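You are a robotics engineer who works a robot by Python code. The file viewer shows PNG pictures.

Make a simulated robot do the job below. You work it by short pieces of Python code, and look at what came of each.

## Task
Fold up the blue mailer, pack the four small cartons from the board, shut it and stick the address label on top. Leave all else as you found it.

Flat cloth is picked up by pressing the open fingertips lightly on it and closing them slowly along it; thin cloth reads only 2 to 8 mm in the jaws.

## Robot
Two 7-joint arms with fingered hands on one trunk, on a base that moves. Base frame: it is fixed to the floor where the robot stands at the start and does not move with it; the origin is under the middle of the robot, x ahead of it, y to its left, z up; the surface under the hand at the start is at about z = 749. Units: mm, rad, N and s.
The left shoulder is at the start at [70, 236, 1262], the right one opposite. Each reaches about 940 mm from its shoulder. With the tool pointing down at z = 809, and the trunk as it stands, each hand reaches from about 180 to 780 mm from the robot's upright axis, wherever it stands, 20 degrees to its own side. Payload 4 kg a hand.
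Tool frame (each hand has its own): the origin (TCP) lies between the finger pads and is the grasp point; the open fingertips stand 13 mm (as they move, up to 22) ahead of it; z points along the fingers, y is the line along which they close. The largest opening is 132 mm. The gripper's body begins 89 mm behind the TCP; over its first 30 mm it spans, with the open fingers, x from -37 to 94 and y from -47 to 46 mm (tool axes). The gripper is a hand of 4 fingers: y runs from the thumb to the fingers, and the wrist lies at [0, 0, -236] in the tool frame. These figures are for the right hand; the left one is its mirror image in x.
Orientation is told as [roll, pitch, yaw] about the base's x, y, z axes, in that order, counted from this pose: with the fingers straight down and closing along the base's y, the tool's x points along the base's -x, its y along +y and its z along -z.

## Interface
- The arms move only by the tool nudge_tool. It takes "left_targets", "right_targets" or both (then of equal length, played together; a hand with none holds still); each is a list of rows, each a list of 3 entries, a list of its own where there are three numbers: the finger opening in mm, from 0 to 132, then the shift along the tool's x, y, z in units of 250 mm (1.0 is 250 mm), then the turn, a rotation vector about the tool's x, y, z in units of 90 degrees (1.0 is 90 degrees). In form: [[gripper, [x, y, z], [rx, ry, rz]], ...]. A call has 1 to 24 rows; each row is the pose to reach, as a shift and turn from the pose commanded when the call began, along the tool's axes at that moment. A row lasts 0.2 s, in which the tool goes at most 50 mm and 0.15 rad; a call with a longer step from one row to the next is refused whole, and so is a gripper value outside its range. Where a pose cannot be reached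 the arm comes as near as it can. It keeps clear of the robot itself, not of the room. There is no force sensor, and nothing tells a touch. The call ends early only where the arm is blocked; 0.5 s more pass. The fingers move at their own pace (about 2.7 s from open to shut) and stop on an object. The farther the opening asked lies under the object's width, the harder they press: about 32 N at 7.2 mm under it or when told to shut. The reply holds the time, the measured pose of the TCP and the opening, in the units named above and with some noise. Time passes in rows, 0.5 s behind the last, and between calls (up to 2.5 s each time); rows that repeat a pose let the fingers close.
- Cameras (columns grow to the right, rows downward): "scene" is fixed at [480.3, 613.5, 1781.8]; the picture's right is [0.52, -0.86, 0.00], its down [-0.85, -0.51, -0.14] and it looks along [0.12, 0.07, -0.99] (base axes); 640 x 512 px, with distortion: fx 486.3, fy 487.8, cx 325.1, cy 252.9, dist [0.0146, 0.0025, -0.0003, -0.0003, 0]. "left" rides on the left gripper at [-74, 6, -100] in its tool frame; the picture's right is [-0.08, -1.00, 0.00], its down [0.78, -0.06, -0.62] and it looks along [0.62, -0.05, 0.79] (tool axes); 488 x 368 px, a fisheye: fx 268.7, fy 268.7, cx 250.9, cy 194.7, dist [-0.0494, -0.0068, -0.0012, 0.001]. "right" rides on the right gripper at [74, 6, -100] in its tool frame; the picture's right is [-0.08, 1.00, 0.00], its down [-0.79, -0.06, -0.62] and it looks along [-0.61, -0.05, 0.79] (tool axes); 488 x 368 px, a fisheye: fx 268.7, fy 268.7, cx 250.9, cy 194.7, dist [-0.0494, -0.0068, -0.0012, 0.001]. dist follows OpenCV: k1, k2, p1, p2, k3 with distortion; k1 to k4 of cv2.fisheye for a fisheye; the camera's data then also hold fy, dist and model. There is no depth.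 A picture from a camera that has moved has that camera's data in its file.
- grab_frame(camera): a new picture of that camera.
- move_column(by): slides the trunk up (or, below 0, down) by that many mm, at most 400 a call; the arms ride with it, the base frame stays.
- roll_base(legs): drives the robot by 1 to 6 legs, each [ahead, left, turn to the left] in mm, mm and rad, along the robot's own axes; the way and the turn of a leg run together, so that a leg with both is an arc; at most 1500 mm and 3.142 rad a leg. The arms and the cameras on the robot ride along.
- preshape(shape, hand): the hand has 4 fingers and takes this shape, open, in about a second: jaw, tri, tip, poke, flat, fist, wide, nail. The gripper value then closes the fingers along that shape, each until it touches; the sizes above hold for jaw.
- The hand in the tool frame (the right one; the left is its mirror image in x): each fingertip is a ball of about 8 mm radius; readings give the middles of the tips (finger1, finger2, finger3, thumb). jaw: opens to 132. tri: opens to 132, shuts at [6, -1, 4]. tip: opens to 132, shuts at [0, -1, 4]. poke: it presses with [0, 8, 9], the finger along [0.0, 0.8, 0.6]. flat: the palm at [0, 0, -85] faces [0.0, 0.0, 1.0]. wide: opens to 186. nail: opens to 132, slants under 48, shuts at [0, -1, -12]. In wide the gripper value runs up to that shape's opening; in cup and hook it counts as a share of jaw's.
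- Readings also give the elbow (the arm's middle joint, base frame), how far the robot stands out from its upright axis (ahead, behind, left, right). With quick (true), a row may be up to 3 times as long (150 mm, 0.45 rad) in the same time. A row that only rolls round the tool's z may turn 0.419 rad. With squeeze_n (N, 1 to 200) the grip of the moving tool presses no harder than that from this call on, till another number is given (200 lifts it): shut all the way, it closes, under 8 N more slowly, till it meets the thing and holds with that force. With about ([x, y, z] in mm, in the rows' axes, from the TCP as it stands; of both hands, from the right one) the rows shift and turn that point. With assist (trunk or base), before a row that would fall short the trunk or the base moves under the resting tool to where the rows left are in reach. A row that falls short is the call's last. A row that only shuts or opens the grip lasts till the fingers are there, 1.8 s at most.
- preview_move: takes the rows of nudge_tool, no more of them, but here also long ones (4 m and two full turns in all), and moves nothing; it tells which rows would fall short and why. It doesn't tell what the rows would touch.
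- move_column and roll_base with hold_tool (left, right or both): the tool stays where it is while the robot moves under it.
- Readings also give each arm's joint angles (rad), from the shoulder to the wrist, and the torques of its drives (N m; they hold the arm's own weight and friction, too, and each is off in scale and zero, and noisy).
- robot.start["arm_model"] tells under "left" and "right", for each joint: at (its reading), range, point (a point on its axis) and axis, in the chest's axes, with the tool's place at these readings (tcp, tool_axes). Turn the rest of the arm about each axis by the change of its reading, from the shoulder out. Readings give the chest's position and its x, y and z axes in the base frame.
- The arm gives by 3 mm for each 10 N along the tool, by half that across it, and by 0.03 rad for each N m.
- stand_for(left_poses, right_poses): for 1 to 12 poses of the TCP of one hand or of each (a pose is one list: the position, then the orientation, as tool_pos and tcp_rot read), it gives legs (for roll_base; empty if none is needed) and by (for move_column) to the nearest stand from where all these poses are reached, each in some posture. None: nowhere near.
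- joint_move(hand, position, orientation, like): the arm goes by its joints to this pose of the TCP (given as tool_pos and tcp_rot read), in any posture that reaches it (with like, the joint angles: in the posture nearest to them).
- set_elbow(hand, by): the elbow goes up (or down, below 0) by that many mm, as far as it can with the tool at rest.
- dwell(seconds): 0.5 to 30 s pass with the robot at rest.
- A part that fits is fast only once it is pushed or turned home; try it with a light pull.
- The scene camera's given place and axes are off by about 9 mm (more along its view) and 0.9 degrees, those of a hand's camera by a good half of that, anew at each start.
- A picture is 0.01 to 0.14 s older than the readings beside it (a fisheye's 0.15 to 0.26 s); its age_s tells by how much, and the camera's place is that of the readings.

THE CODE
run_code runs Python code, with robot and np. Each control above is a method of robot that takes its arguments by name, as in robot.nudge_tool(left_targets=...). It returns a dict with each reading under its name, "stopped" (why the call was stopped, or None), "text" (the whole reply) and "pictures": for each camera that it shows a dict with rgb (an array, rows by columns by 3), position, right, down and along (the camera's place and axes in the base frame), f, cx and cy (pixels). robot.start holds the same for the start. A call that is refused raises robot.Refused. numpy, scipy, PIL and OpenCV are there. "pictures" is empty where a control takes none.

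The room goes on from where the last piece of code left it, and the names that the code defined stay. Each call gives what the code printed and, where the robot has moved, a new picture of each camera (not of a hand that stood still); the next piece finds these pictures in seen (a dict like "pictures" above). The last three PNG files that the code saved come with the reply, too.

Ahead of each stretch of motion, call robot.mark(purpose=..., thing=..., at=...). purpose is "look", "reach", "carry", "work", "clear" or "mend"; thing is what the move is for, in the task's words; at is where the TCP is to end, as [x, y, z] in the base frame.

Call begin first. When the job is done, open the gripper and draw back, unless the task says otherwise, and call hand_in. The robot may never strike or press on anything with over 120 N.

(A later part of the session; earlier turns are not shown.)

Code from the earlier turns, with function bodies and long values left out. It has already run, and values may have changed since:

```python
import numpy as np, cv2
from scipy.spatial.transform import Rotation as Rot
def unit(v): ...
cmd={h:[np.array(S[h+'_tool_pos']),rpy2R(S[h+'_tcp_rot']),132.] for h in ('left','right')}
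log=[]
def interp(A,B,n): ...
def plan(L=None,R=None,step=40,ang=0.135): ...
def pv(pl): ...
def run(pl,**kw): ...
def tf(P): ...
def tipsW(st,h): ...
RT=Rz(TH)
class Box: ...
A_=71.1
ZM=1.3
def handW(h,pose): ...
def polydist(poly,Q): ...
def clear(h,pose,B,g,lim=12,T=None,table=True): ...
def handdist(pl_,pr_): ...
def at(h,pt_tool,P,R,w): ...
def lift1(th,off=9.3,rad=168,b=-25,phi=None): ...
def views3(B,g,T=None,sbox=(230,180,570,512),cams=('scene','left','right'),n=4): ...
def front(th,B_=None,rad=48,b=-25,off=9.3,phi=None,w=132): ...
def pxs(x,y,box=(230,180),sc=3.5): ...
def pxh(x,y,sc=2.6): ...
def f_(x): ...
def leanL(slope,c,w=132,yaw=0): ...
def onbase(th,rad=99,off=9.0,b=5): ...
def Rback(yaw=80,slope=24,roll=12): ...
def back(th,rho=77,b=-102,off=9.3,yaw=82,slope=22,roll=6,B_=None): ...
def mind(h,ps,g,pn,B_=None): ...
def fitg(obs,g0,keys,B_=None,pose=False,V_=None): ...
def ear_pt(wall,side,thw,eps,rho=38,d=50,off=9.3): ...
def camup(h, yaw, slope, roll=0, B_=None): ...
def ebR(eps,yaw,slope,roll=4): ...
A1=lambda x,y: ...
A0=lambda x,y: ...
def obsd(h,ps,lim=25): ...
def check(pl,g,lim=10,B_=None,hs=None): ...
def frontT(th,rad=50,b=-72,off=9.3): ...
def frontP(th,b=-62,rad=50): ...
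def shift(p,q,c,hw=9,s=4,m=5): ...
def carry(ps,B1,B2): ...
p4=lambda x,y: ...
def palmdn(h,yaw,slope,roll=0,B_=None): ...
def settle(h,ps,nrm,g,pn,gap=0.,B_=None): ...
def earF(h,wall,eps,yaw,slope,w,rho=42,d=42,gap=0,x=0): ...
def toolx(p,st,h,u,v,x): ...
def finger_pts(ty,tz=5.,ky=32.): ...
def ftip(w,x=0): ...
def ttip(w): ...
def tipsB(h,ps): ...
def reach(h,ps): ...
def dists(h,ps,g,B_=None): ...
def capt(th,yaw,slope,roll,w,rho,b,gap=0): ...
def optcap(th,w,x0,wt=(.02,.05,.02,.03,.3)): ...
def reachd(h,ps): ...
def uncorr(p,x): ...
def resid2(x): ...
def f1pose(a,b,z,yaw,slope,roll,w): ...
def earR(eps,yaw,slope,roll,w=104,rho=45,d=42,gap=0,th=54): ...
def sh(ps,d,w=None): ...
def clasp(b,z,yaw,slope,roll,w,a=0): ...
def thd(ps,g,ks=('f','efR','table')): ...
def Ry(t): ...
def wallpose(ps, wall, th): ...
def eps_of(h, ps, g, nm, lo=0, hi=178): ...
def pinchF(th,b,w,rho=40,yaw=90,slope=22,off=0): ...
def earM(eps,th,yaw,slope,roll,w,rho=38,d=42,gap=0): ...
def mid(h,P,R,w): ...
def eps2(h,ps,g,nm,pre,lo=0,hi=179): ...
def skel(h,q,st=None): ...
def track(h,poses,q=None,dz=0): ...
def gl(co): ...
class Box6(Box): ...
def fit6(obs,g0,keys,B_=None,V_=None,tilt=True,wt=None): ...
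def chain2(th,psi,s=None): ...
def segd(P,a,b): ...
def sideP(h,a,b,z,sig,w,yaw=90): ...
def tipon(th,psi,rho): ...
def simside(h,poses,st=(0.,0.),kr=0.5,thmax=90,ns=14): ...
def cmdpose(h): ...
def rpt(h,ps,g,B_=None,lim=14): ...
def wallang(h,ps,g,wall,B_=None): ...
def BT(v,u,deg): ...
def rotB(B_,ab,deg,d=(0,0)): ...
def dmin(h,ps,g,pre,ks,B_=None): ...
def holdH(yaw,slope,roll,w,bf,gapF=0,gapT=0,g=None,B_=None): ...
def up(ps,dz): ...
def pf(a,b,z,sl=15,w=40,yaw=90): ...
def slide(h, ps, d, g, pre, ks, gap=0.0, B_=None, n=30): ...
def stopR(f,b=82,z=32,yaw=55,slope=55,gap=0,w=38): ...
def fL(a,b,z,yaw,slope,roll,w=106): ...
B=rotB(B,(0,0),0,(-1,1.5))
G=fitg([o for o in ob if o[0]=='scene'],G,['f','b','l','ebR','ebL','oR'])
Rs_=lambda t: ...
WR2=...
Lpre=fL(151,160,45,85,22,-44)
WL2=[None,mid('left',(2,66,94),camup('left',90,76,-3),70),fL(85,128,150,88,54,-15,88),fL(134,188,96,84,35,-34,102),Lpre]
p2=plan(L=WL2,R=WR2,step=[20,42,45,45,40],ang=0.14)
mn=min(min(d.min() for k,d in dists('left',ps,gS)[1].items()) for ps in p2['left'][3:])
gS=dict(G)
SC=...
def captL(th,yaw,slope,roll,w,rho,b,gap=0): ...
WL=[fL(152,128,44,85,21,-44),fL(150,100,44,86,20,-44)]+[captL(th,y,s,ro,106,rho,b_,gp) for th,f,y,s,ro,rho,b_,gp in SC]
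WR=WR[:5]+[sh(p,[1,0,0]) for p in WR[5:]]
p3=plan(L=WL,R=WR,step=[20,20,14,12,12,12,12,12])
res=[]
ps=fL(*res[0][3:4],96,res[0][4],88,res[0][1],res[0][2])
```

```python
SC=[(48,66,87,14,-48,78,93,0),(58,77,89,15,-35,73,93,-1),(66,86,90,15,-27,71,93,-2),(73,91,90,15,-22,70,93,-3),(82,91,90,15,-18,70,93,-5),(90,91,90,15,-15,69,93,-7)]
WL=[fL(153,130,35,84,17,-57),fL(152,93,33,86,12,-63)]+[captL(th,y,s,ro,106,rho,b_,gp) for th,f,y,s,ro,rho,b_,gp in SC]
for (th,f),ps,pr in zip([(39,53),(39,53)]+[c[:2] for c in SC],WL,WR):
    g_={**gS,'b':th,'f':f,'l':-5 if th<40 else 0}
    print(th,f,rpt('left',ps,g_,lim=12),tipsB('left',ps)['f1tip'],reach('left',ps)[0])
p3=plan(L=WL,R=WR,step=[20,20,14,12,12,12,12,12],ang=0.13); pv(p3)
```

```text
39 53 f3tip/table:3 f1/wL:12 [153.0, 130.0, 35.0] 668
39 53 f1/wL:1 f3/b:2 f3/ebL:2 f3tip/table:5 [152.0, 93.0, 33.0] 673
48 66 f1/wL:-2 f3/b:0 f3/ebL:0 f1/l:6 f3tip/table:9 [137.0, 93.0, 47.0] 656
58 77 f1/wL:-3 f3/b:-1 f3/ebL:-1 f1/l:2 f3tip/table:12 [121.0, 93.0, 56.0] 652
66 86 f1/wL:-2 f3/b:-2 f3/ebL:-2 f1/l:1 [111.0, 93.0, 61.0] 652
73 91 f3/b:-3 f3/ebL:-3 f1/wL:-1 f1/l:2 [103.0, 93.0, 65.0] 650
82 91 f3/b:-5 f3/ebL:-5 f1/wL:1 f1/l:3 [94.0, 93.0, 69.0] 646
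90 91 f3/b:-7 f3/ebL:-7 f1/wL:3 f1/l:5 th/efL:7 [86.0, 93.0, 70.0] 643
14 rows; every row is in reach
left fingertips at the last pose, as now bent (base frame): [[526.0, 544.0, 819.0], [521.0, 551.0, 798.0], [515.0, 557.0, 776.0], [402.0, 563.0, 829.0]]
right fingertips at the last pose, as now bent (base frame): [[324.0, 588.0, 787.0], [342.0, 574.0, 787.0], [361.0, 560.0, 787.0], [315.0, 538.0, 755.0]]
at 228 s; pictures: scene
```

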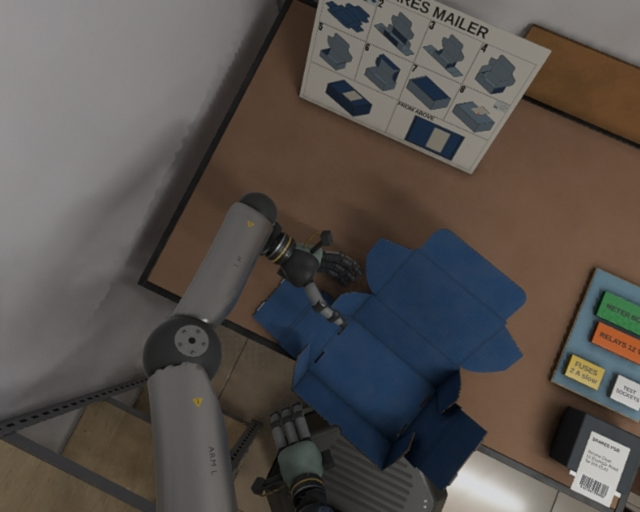

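```python
p3=plan(L=WL[:5],R=WR[:5],step=[20,20,14,12,12],ang=0.13)
robot.mark(purpose='work',thing='blue mailer',at=WL[-1][0].round().tolist())
r=run(p3)
g_={**gS,'b':66,'f':85,'l':0,'efR':86,'ebR':78}
print(np.round(r['left_fingertips'],1))
V=views3(B,g_)
```

```text
t 230.2 stopped None
  >> left joints allow a turn about the tool's z of: [6.283, -1.571]
  >> right joints allow a turn about the tool's z of: [1.222, -3.316]
  left pos [488.6 553.5 819.2] err [ 1.6 -0.5  0.3] rot err [-0.002 -0.    -0.003] w 106.2 elbow [ 318.  766. 1139.] q [ 1.08  0.85 -1.82  1.02 -1.02  1.33  1.88]
  right pos [322.  555.8 775.2] err [ 0.2  1.1 -0.3] rot err [-0.003  0.001  0.   ] w 37.1 elbow [304.  95. 946.] q [ 0.42 -0.04 -1.7   1.71  0.32 -1.3   0.64]
[[-23.4  61.8   4.9]
 [ -0.2  60.6   5.1]
 [ 23.1  63.    5.1]
 [ -0.4 -63.5   4. ]]
at 230 s; pictures: scene, right, left, a.png, b.png, c.png
```

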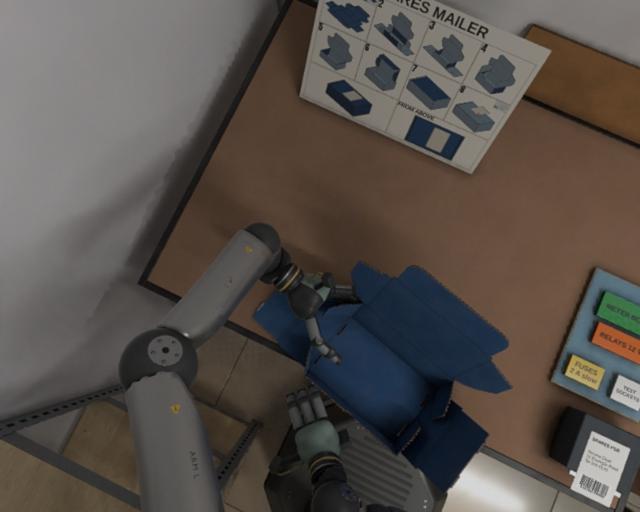

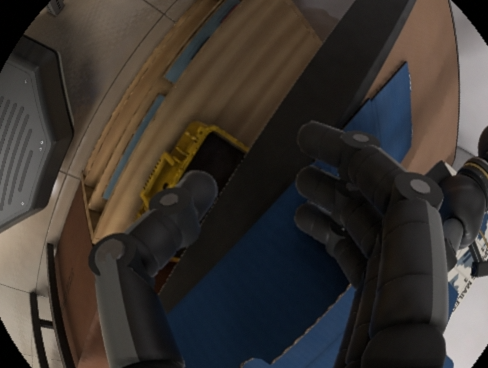

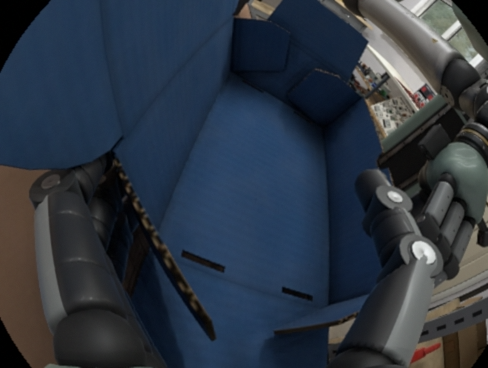

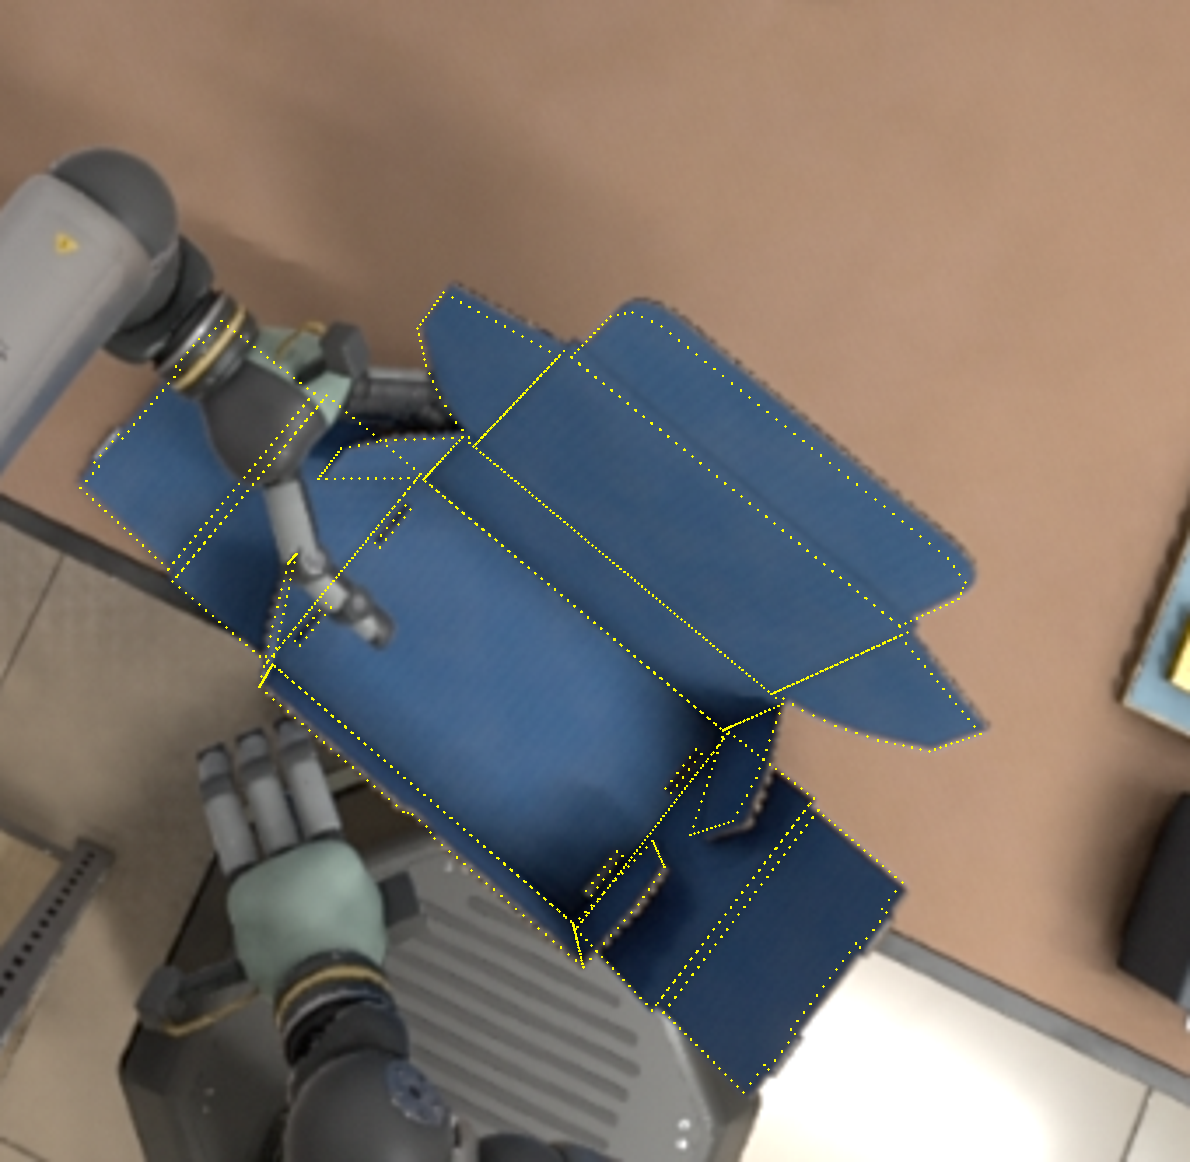

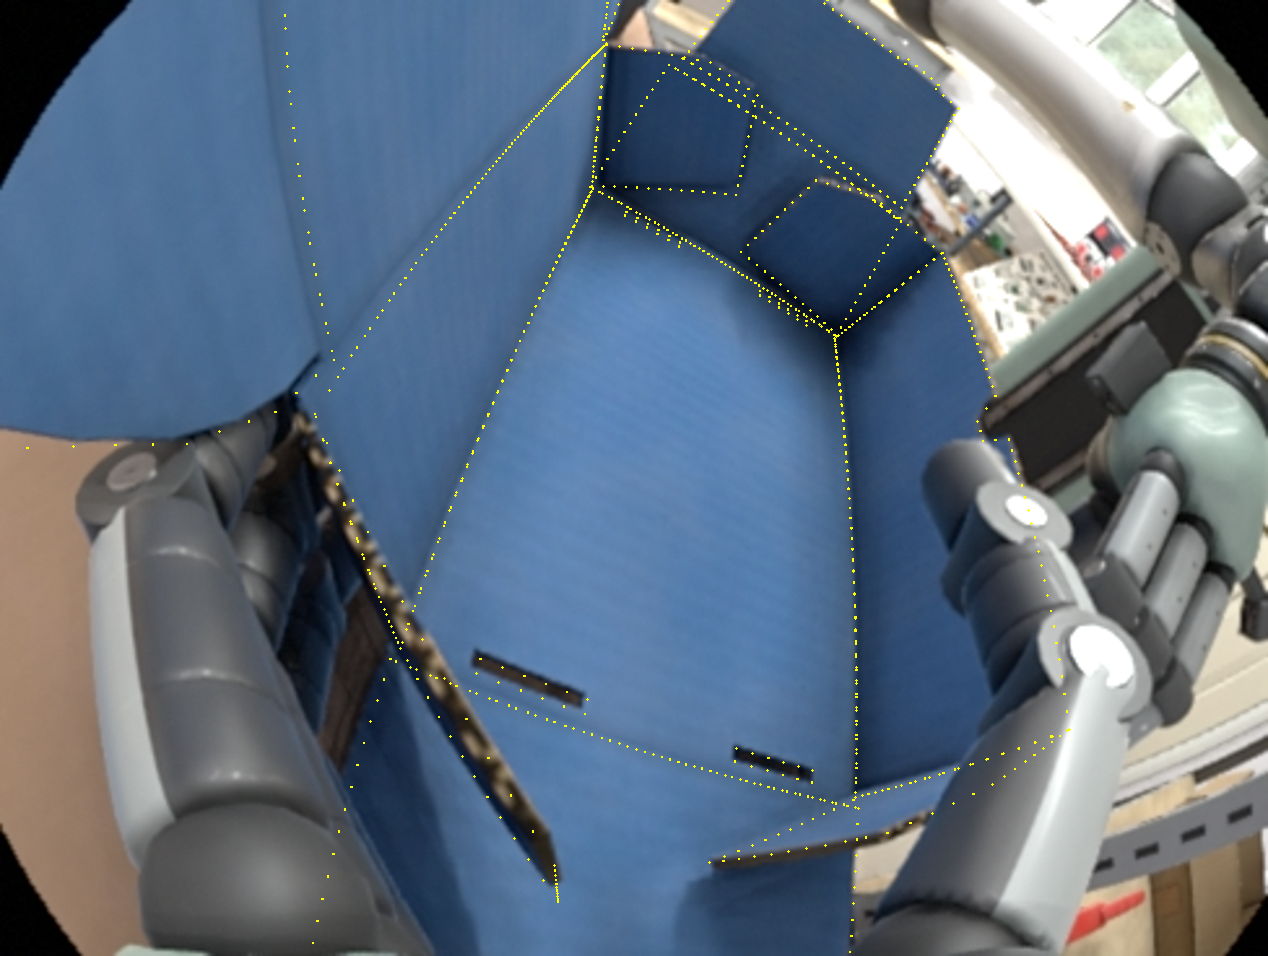

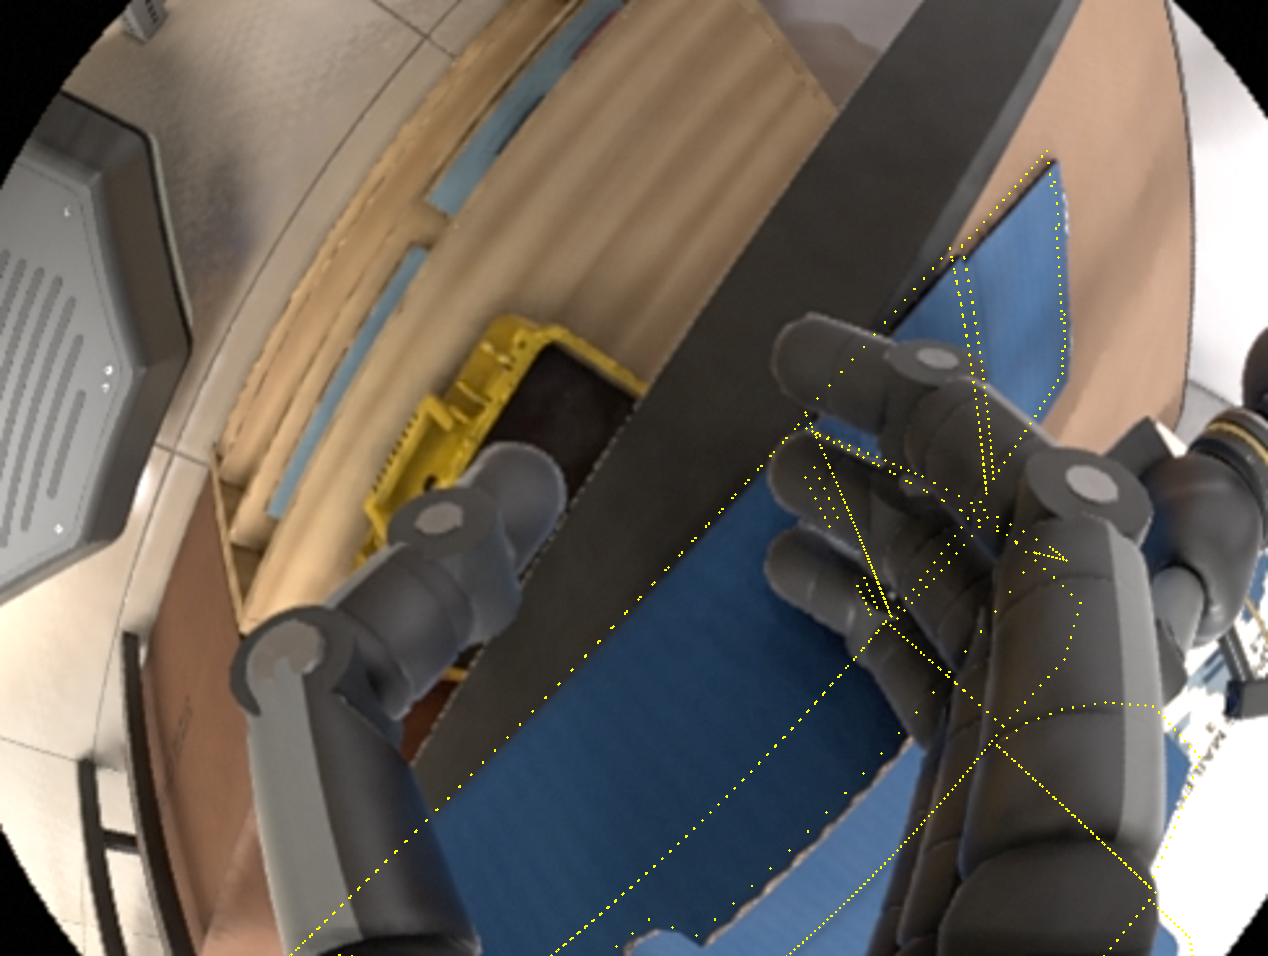

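```python
p3=plan(L=WL[5:],R=WR[5:],step=8,ang=0.1); print(len(p3['left']))
r=run(p3)
g_={**gS,'b':88,'f':91,'l':2,'efR':88,'ebR':86,'oR':52}
print(np.round(r['left_fingertips'],1),B.inv(tipsW(r,'left')).round(1),B.inv(tipsW(r,'right')).round(1))
V=views3(B,g_)
```

```text
6
t 231.9 stopped None
  >> left joints allow a turn about the tool's z of: [6.283, -1.745]
  >> right joints allow a turn about the tool's z of: [1.222, -3.316]
  left pos [463.4 562.3 813.6] err [ 0.8  0.9 -1.1] rot err [-0.002 -0.003  0.   ] w 107.7 elbow [ 295.  780. 1142.] q [ 1.05  0.93 -1.82  1.12 -0.94  1.3   1.72]
  right pos [325.4 554.9 775.9] err [-2.7  1.2  0.4] rot err [-0.005 -0.003  0.002] w 37.2 elbow [301.  94. 946.] q [ 0.42 -0.04 -1.68  1.71  0.31 -1.29  0.63]
[[-23.4  61.8   4.9]
 [ -0.2  60.6   5.1]
 [ 23.1  65.2   4. ]
 [ -0.4 -63.5   4. ]] [[ 87.1  94.1  69.6]
 [ 80.   99.6  48.2]
 [ 78.4 106.7  25.6]
 [-40.   92.3  79.3]] [[-122.9  104.3   38.5]
 [-102.2   93.6   37.9]
 [ -82.4   81.6   38.4]
 [-124.    53.7    6.7]]
at 232 s; pictures: scene, right, left, a.png, b.png, c.png
```

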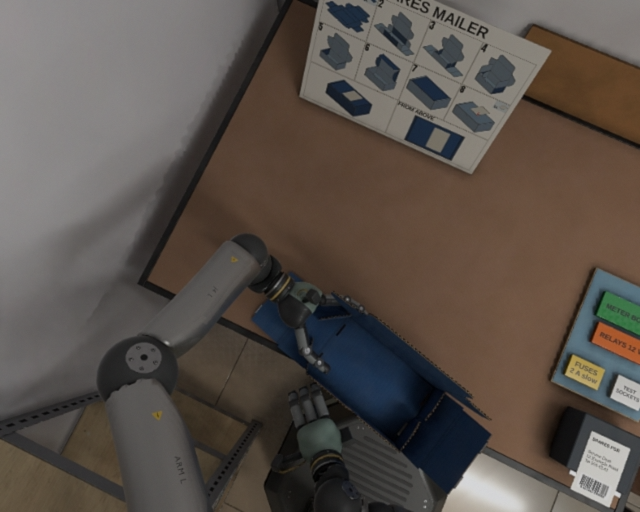

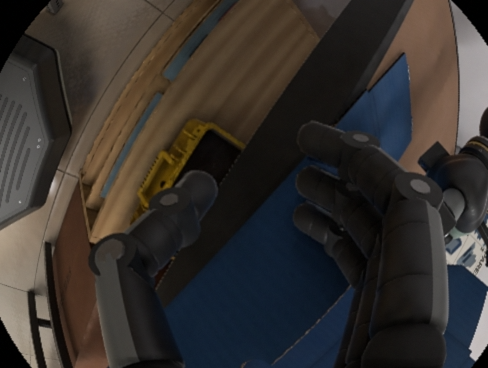

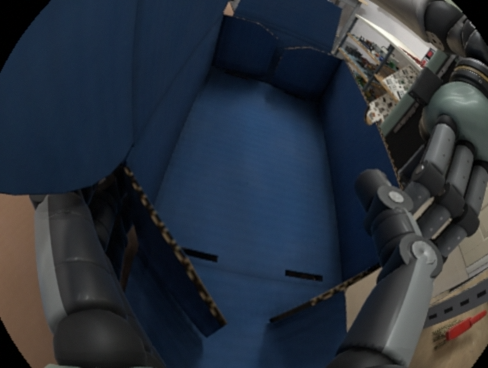

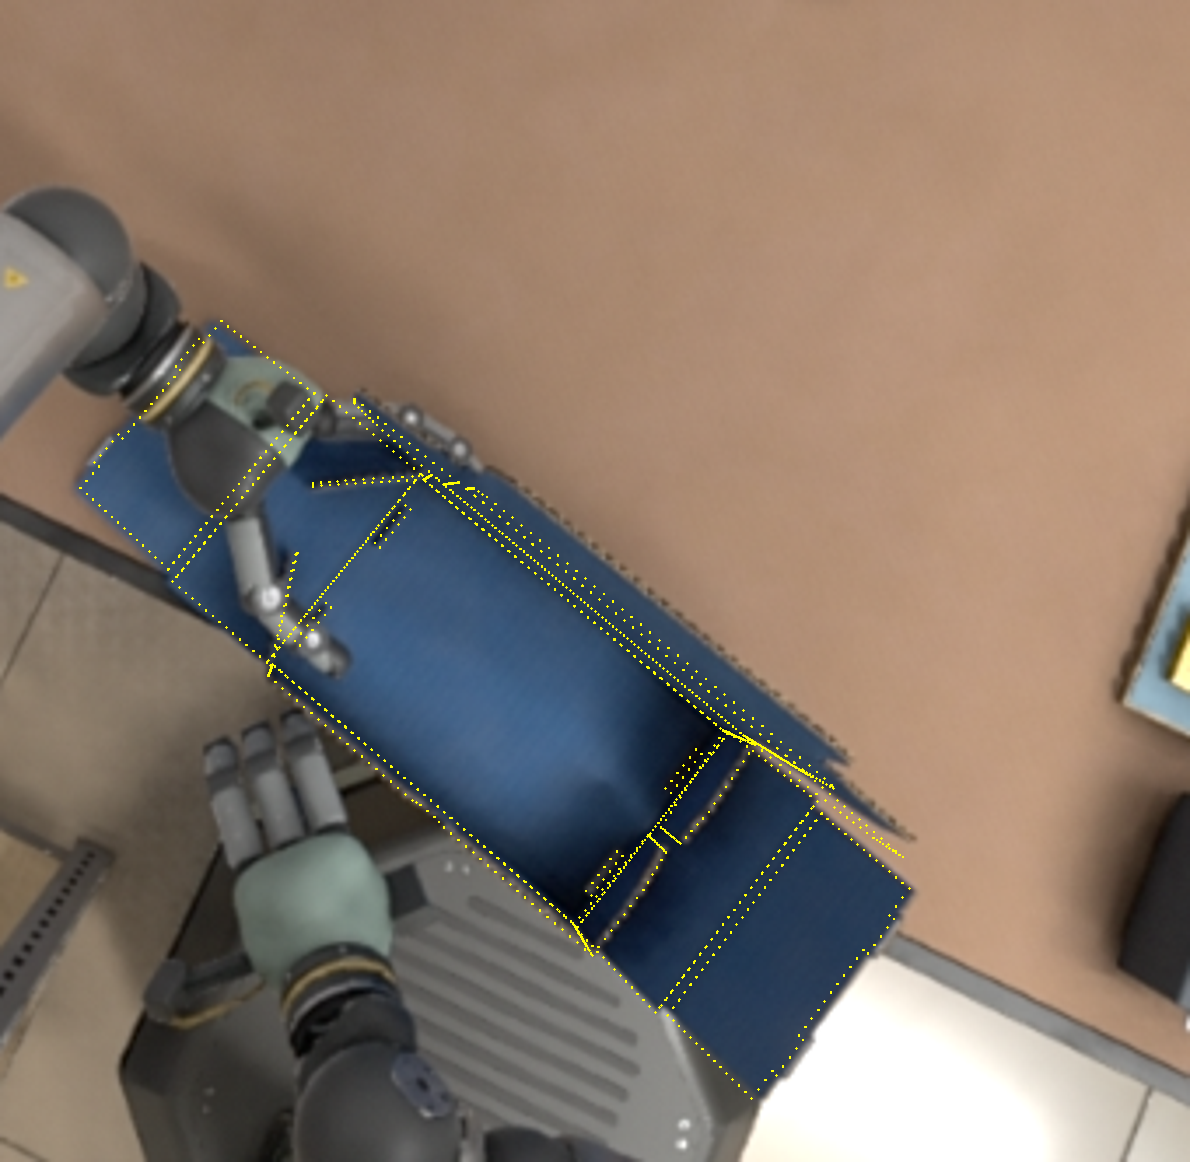

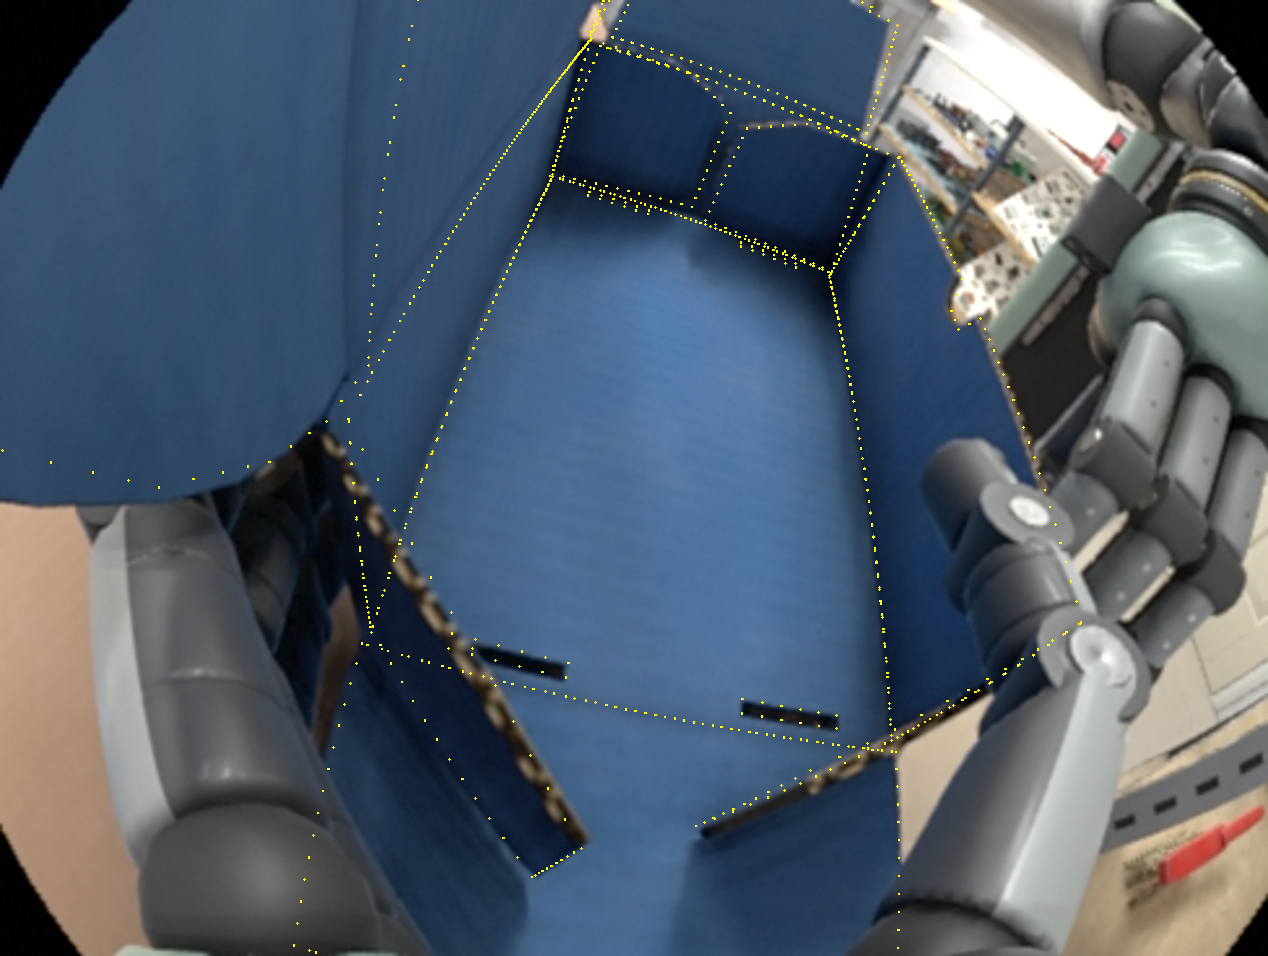

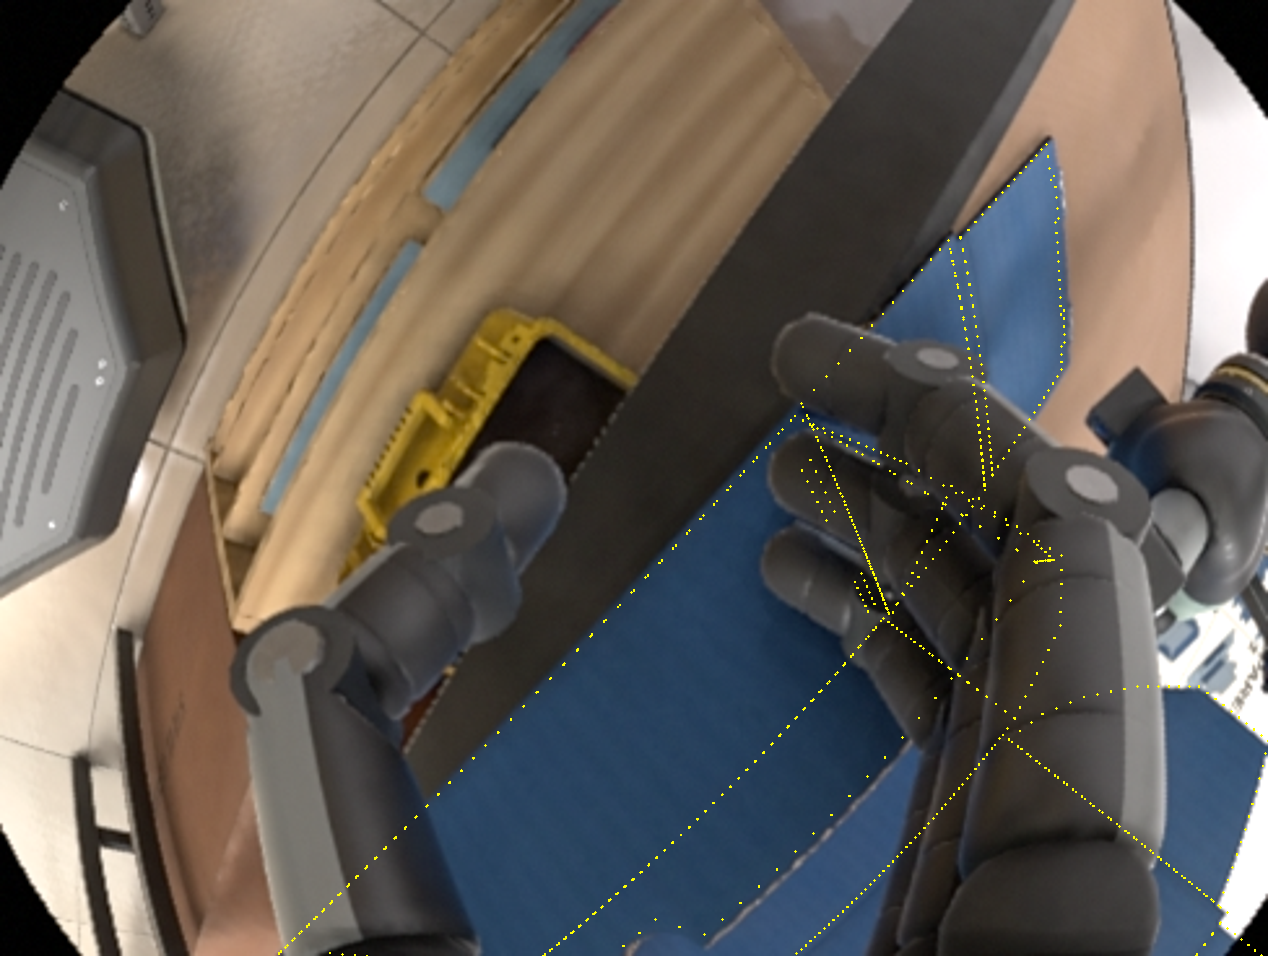

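```python
ob=[('left','slot0L',None,pxh(523,663)),('left','slot1L',None,pxh(789,716)),('left','efL',1,pxh(703,833)),('left','ebL',2,pxh(584,840)),('left','ebL',1,pxh(527,878)),('left','b',2,pxh(325,425)),('left','f',7,pxh(899,157)),('left','b',3,pxh(590,42)),
    ('scene','iL',11,pxs(76,485)),('scene','iR',2,pxs(915,890)),('scene','iR',11,pxs(757,1103)),('scene','slot0L',None,pxs(390,527)),('scene','wR',5,pxs(915,838)),('scene','f',7,pxs(593,955))]
G2,B2=fit6(ob,g_,['f','b','l','efL','ebL','oR'],tilt=False)
print((RT.T@B2.o).round(1),np.degrees(np.arctan2(*(RT.T@B2.R)[[1,0],0])).round(2))
Bprev=B; B=Box(B2.o[0],B2.o[1],np.arctan2(B2.R[1,0],B2.R[0,0]),749.3); G=G2
L0=tuple(cmd['left'])
def rollabout(ps,P,axis,deg): 
    Q=Rot.from_rotvec(np.radians(deg)*(B.R@unit(axis))).as_matrix(); c=B.p(*P); return (c+Q@(ps[0]-c),Q@ps[1],ps[2])
for dg in (0,-4,-6,-7):
    ps=sh(rollabout(L0,(80,100,49),[0,1,0],dg),[-2 if dg else 0,0,0]); print(dg,rpt('left',ps,{**G,'b':90,'f':91}),[round(dmin('left',ps,{**G,'b':90},k,['b']),1) for k in ('f1','f2','f3')],tipsB('left',ps)['thtip'],handdist(ps,tuple(cmd['right'])))
```

```text
{'b': 85.7, 'f': 91.0, 'efR': 88, 'ebR': 86, 'efL': 61.7, 'ebL': 44.5, 'l': 0.1, 'oR': 49.6, 'sR': 2, 'iR': 5} shift [-0.3  0.9 -0. ] rot [0.  0.  0.1] 
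res [-5.  -1.1  1.4  0.7 -1.2  0.5 -1.9  2.1  4.9 -0.3  2.5 -1.7  0.3  0.2
 -2.2 -1.7  1.7  1.8 -0.7  1.4  0.1 -0.8  0.6 -0.6 -0.3 -0.2 -1.  -0.1]
[467.  426.9 749.3] -14.04
0 f3/b:-6 f3/ebL:-6 f1/wL:4 f1/l:6 th/efL:7 [5.1, -0.7, -6.5] [-40.0, 91.0, 80.0] ('thtip', 'f3', 27)
-4 f3/b:-7 f3/ebL:-7 th/efL:-2 f1/wL:-0 f1/l:2 [1.2, -3.0, -7.2] [-44.0, 91.0, 72.0] ('thtip', 'f3', 21)
-6 f3/b:-7 f3/ebL:-7 th/efL:-6 f1/wL:-1 f1/l:1 [0.3, -3.2, -6.6] [-44.0, 91.0, 67.0] ('thtip', 'f3', 20)
-7 th/efL:-8 f3/b:-6 f3/ebL:-6 f1/wL:-1 f1/l:0 [-0.2, -3.2, -6.2] [-45.0, 91.0, 65.0] ('thtip', 'f3', 19)
at 232 s; pictures: none, as the robot has not moved
```

```python
LH=sh(rollabout(L0,(80,100,49),[0,1,0],-5.5),[-2,0,0])
r=run({'left':interp(L0,LH,4)})
print(np.round(r['left_fingertips'],1),B.inv(tipsW(r,'left')).round(1),r['left_joint torques'],log[-2]['left_joint torques'])
V=views3(B,{**G,'b':89},cams=('scene','left'))
```

```text
t 233.1 stopped None
  >> left joints allow a turn about the tool's z of: [6.283, -1.745]
  left pos [463.2 561.8 810.3] err [ 3.9 -0.1  1.3] rot err [0.002 0.008 0.   ] w 106.5 elbow [ 288.  786. 1138.] q [ 1.02  0.95 -1.78  1.14 -0.9   1.28  1.68]
  right pos [324.9 554.8 775.9] err [-3.2  1.1  0.4] rot err [-0.004 -0.005  0.002] w 37.1 elbow [301.  92. 946.] q [ 0.42 -0.04 -1.68  1.71  0.31 -1.29  0.63]
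[[-23.4  61.8   4.9]
 [  0.   59.9   4.6]
 [ 23.7  60.9   5. ]
 [ -0.4 -63.5   4. ]] [[ 86.7  92.5  71.8]
 [ 80.7  98.5  50. ]
 [ 77.5 104.1  27.1]
 [-40.7  90.9  70.8]] [14.89, 5.42, 3.31, 1.19, -0.64, 0.2, -0.42] [17.85, 4.99, 5.07, 1.29, -0.95, 1.44, -0.03]
at 233 s; pictures: scene, left, a.png, b.png
```

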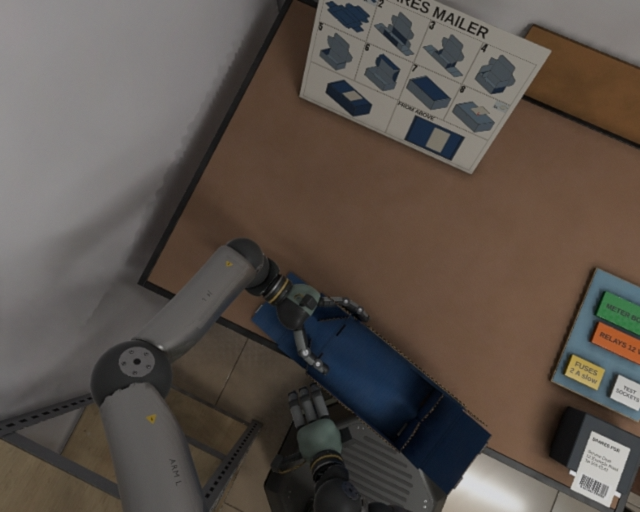

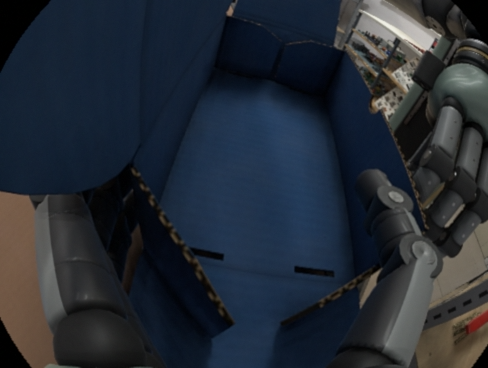

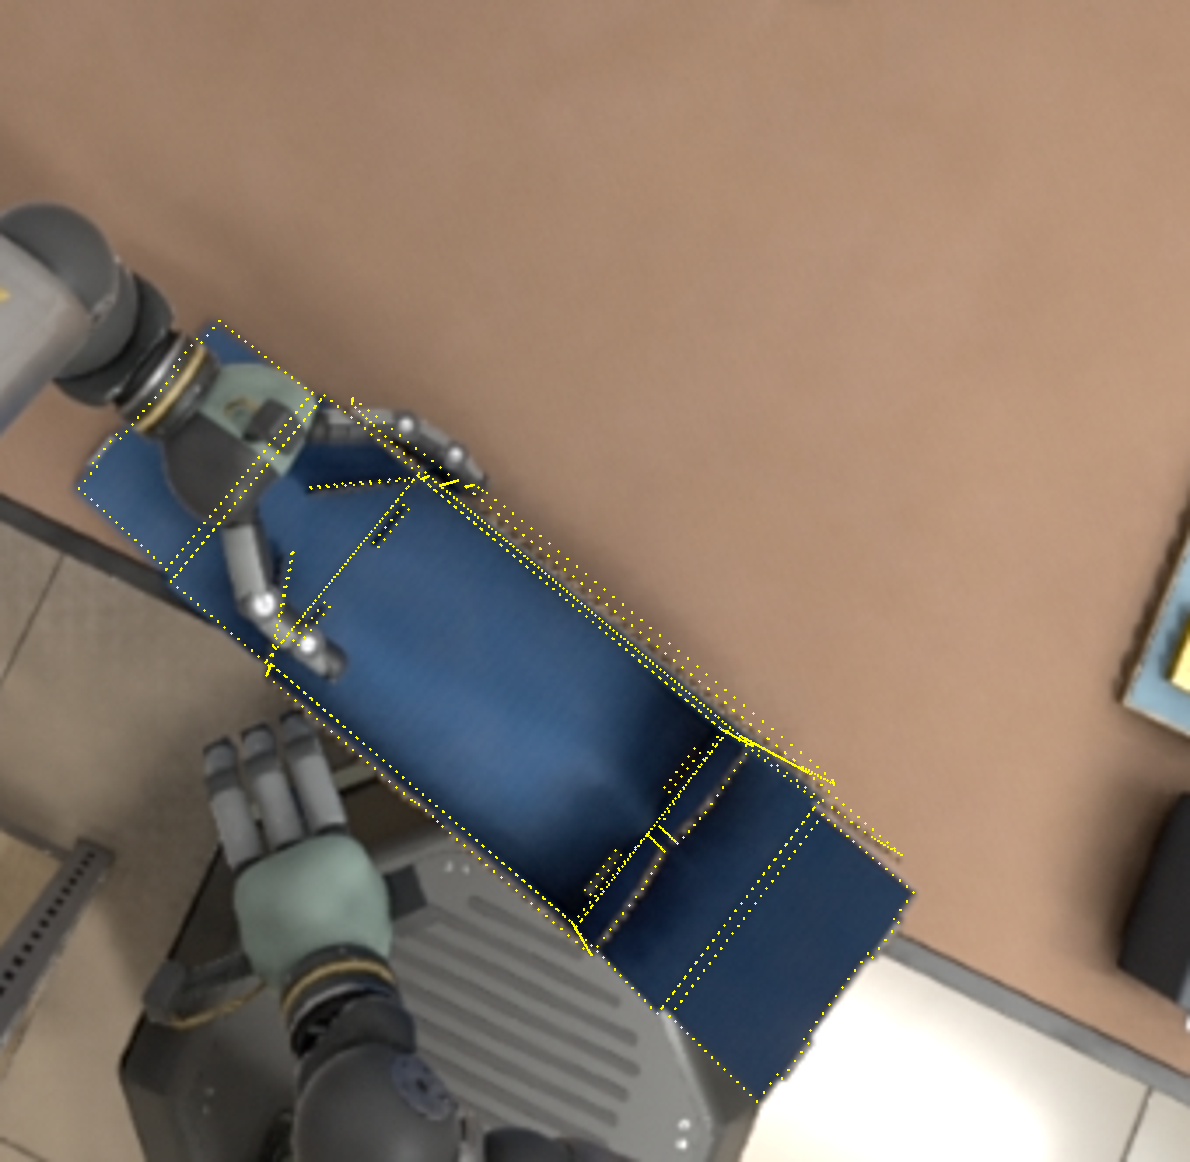

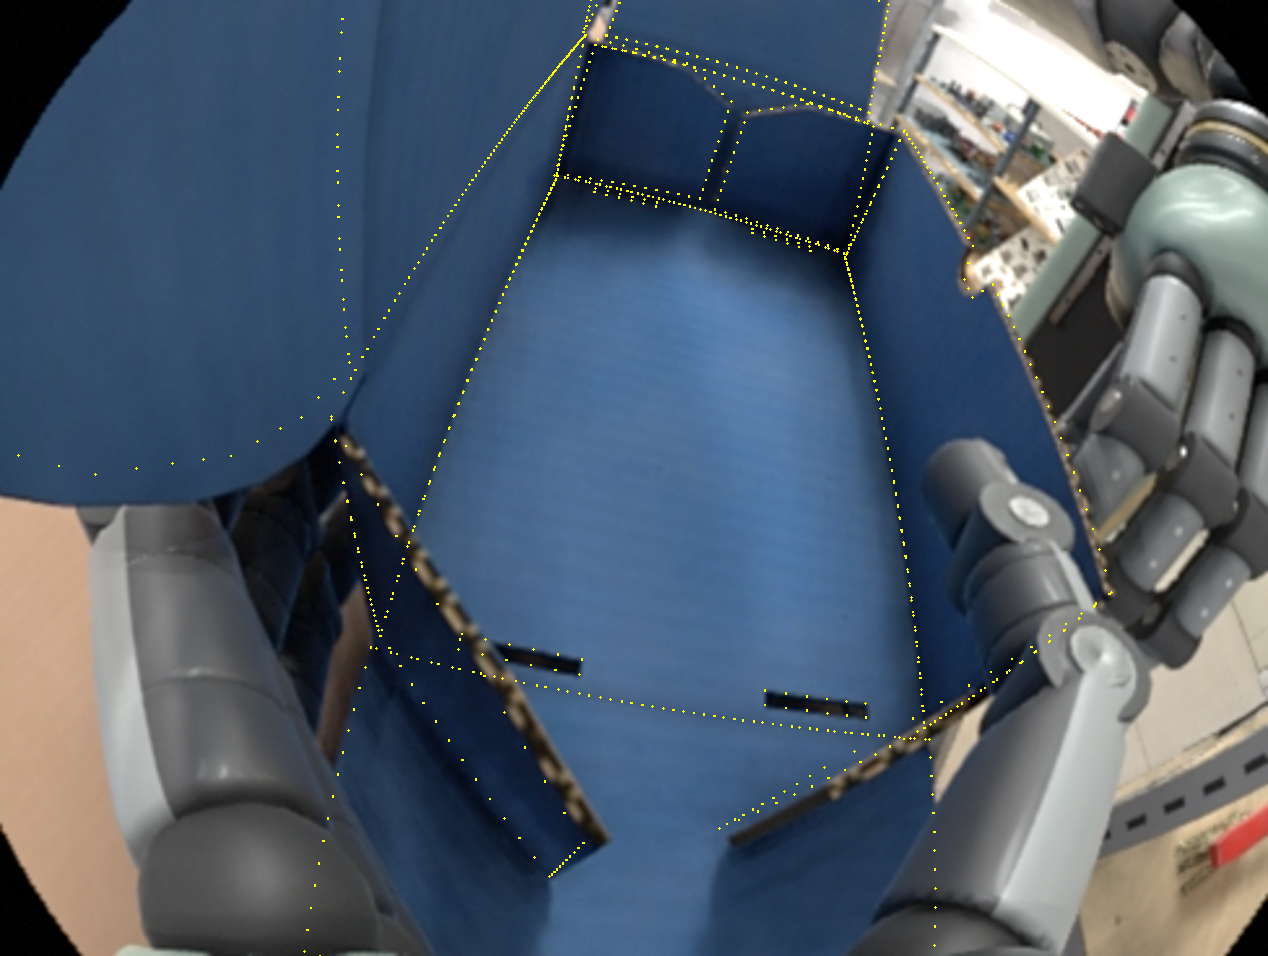

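```python
LH=sh(rollabout(LH,(80,100,49),[0,1,0],-1.2),[1.5,0,-1])
R1=tuple(cmd['right'])
r=run({'left':interp(tuple(cmd['left']),LH,2)+[LH]*3,'right':[R1,R1,sh(R1,[-3,0,0]),sh(R1,[-10,-2,0]),sh(R1,[-24,-12,0])]})
print(np.round(r['left_fingertips'],1),B.inv(tipsW(r,'left')).round(1),r['left_joint torques'])
V=views3(B,{**G,'b':90},cams=('scene','left'))
```

```text
t 234.5 stopped None
  >> left joints allow a turn about the tool's z of: [6.283, -1.745]
  >> right joints allow a turn about the tool's z of: [1.396, -3.316]
  left pos [462.6 560.6 808. ] err [ 2.  -1.1  1.3] rot err [ 0.008  0.017 -0.   ] w 105.1 elbow [ 284.  785. 1142.] q [ 1.02  0.95 -1.78  1.14 -0.89  1.27  1.67]
  right pos [302.4 545.3 775.3] err [-0.1 -0.3 -0.2] rot err [-0.004  0.002 -0.003] w 37.5 elbow [311.  90. 951.] q [ 0.45 -0.04 -1.78  1.74  0.39 -1.32  0.66]
[[-23.4  61.8   4.9]
 [  0.   59.9   4.6]
 [ 23.4  58.3   5.7]
 [ -0.3 -62.5   2.6]] [[ 86.1  91.1  70.2]
 [ 80.4  97.2  48.3]
 [ 75.  102.   26. ]
 [-40.3  91.1  67.9]] [15.69, 5.68, 3.64, -0.39, 0.15, -0.77, -0.49]
at 234 s; pictures: scene, right, a.png, b.png
```

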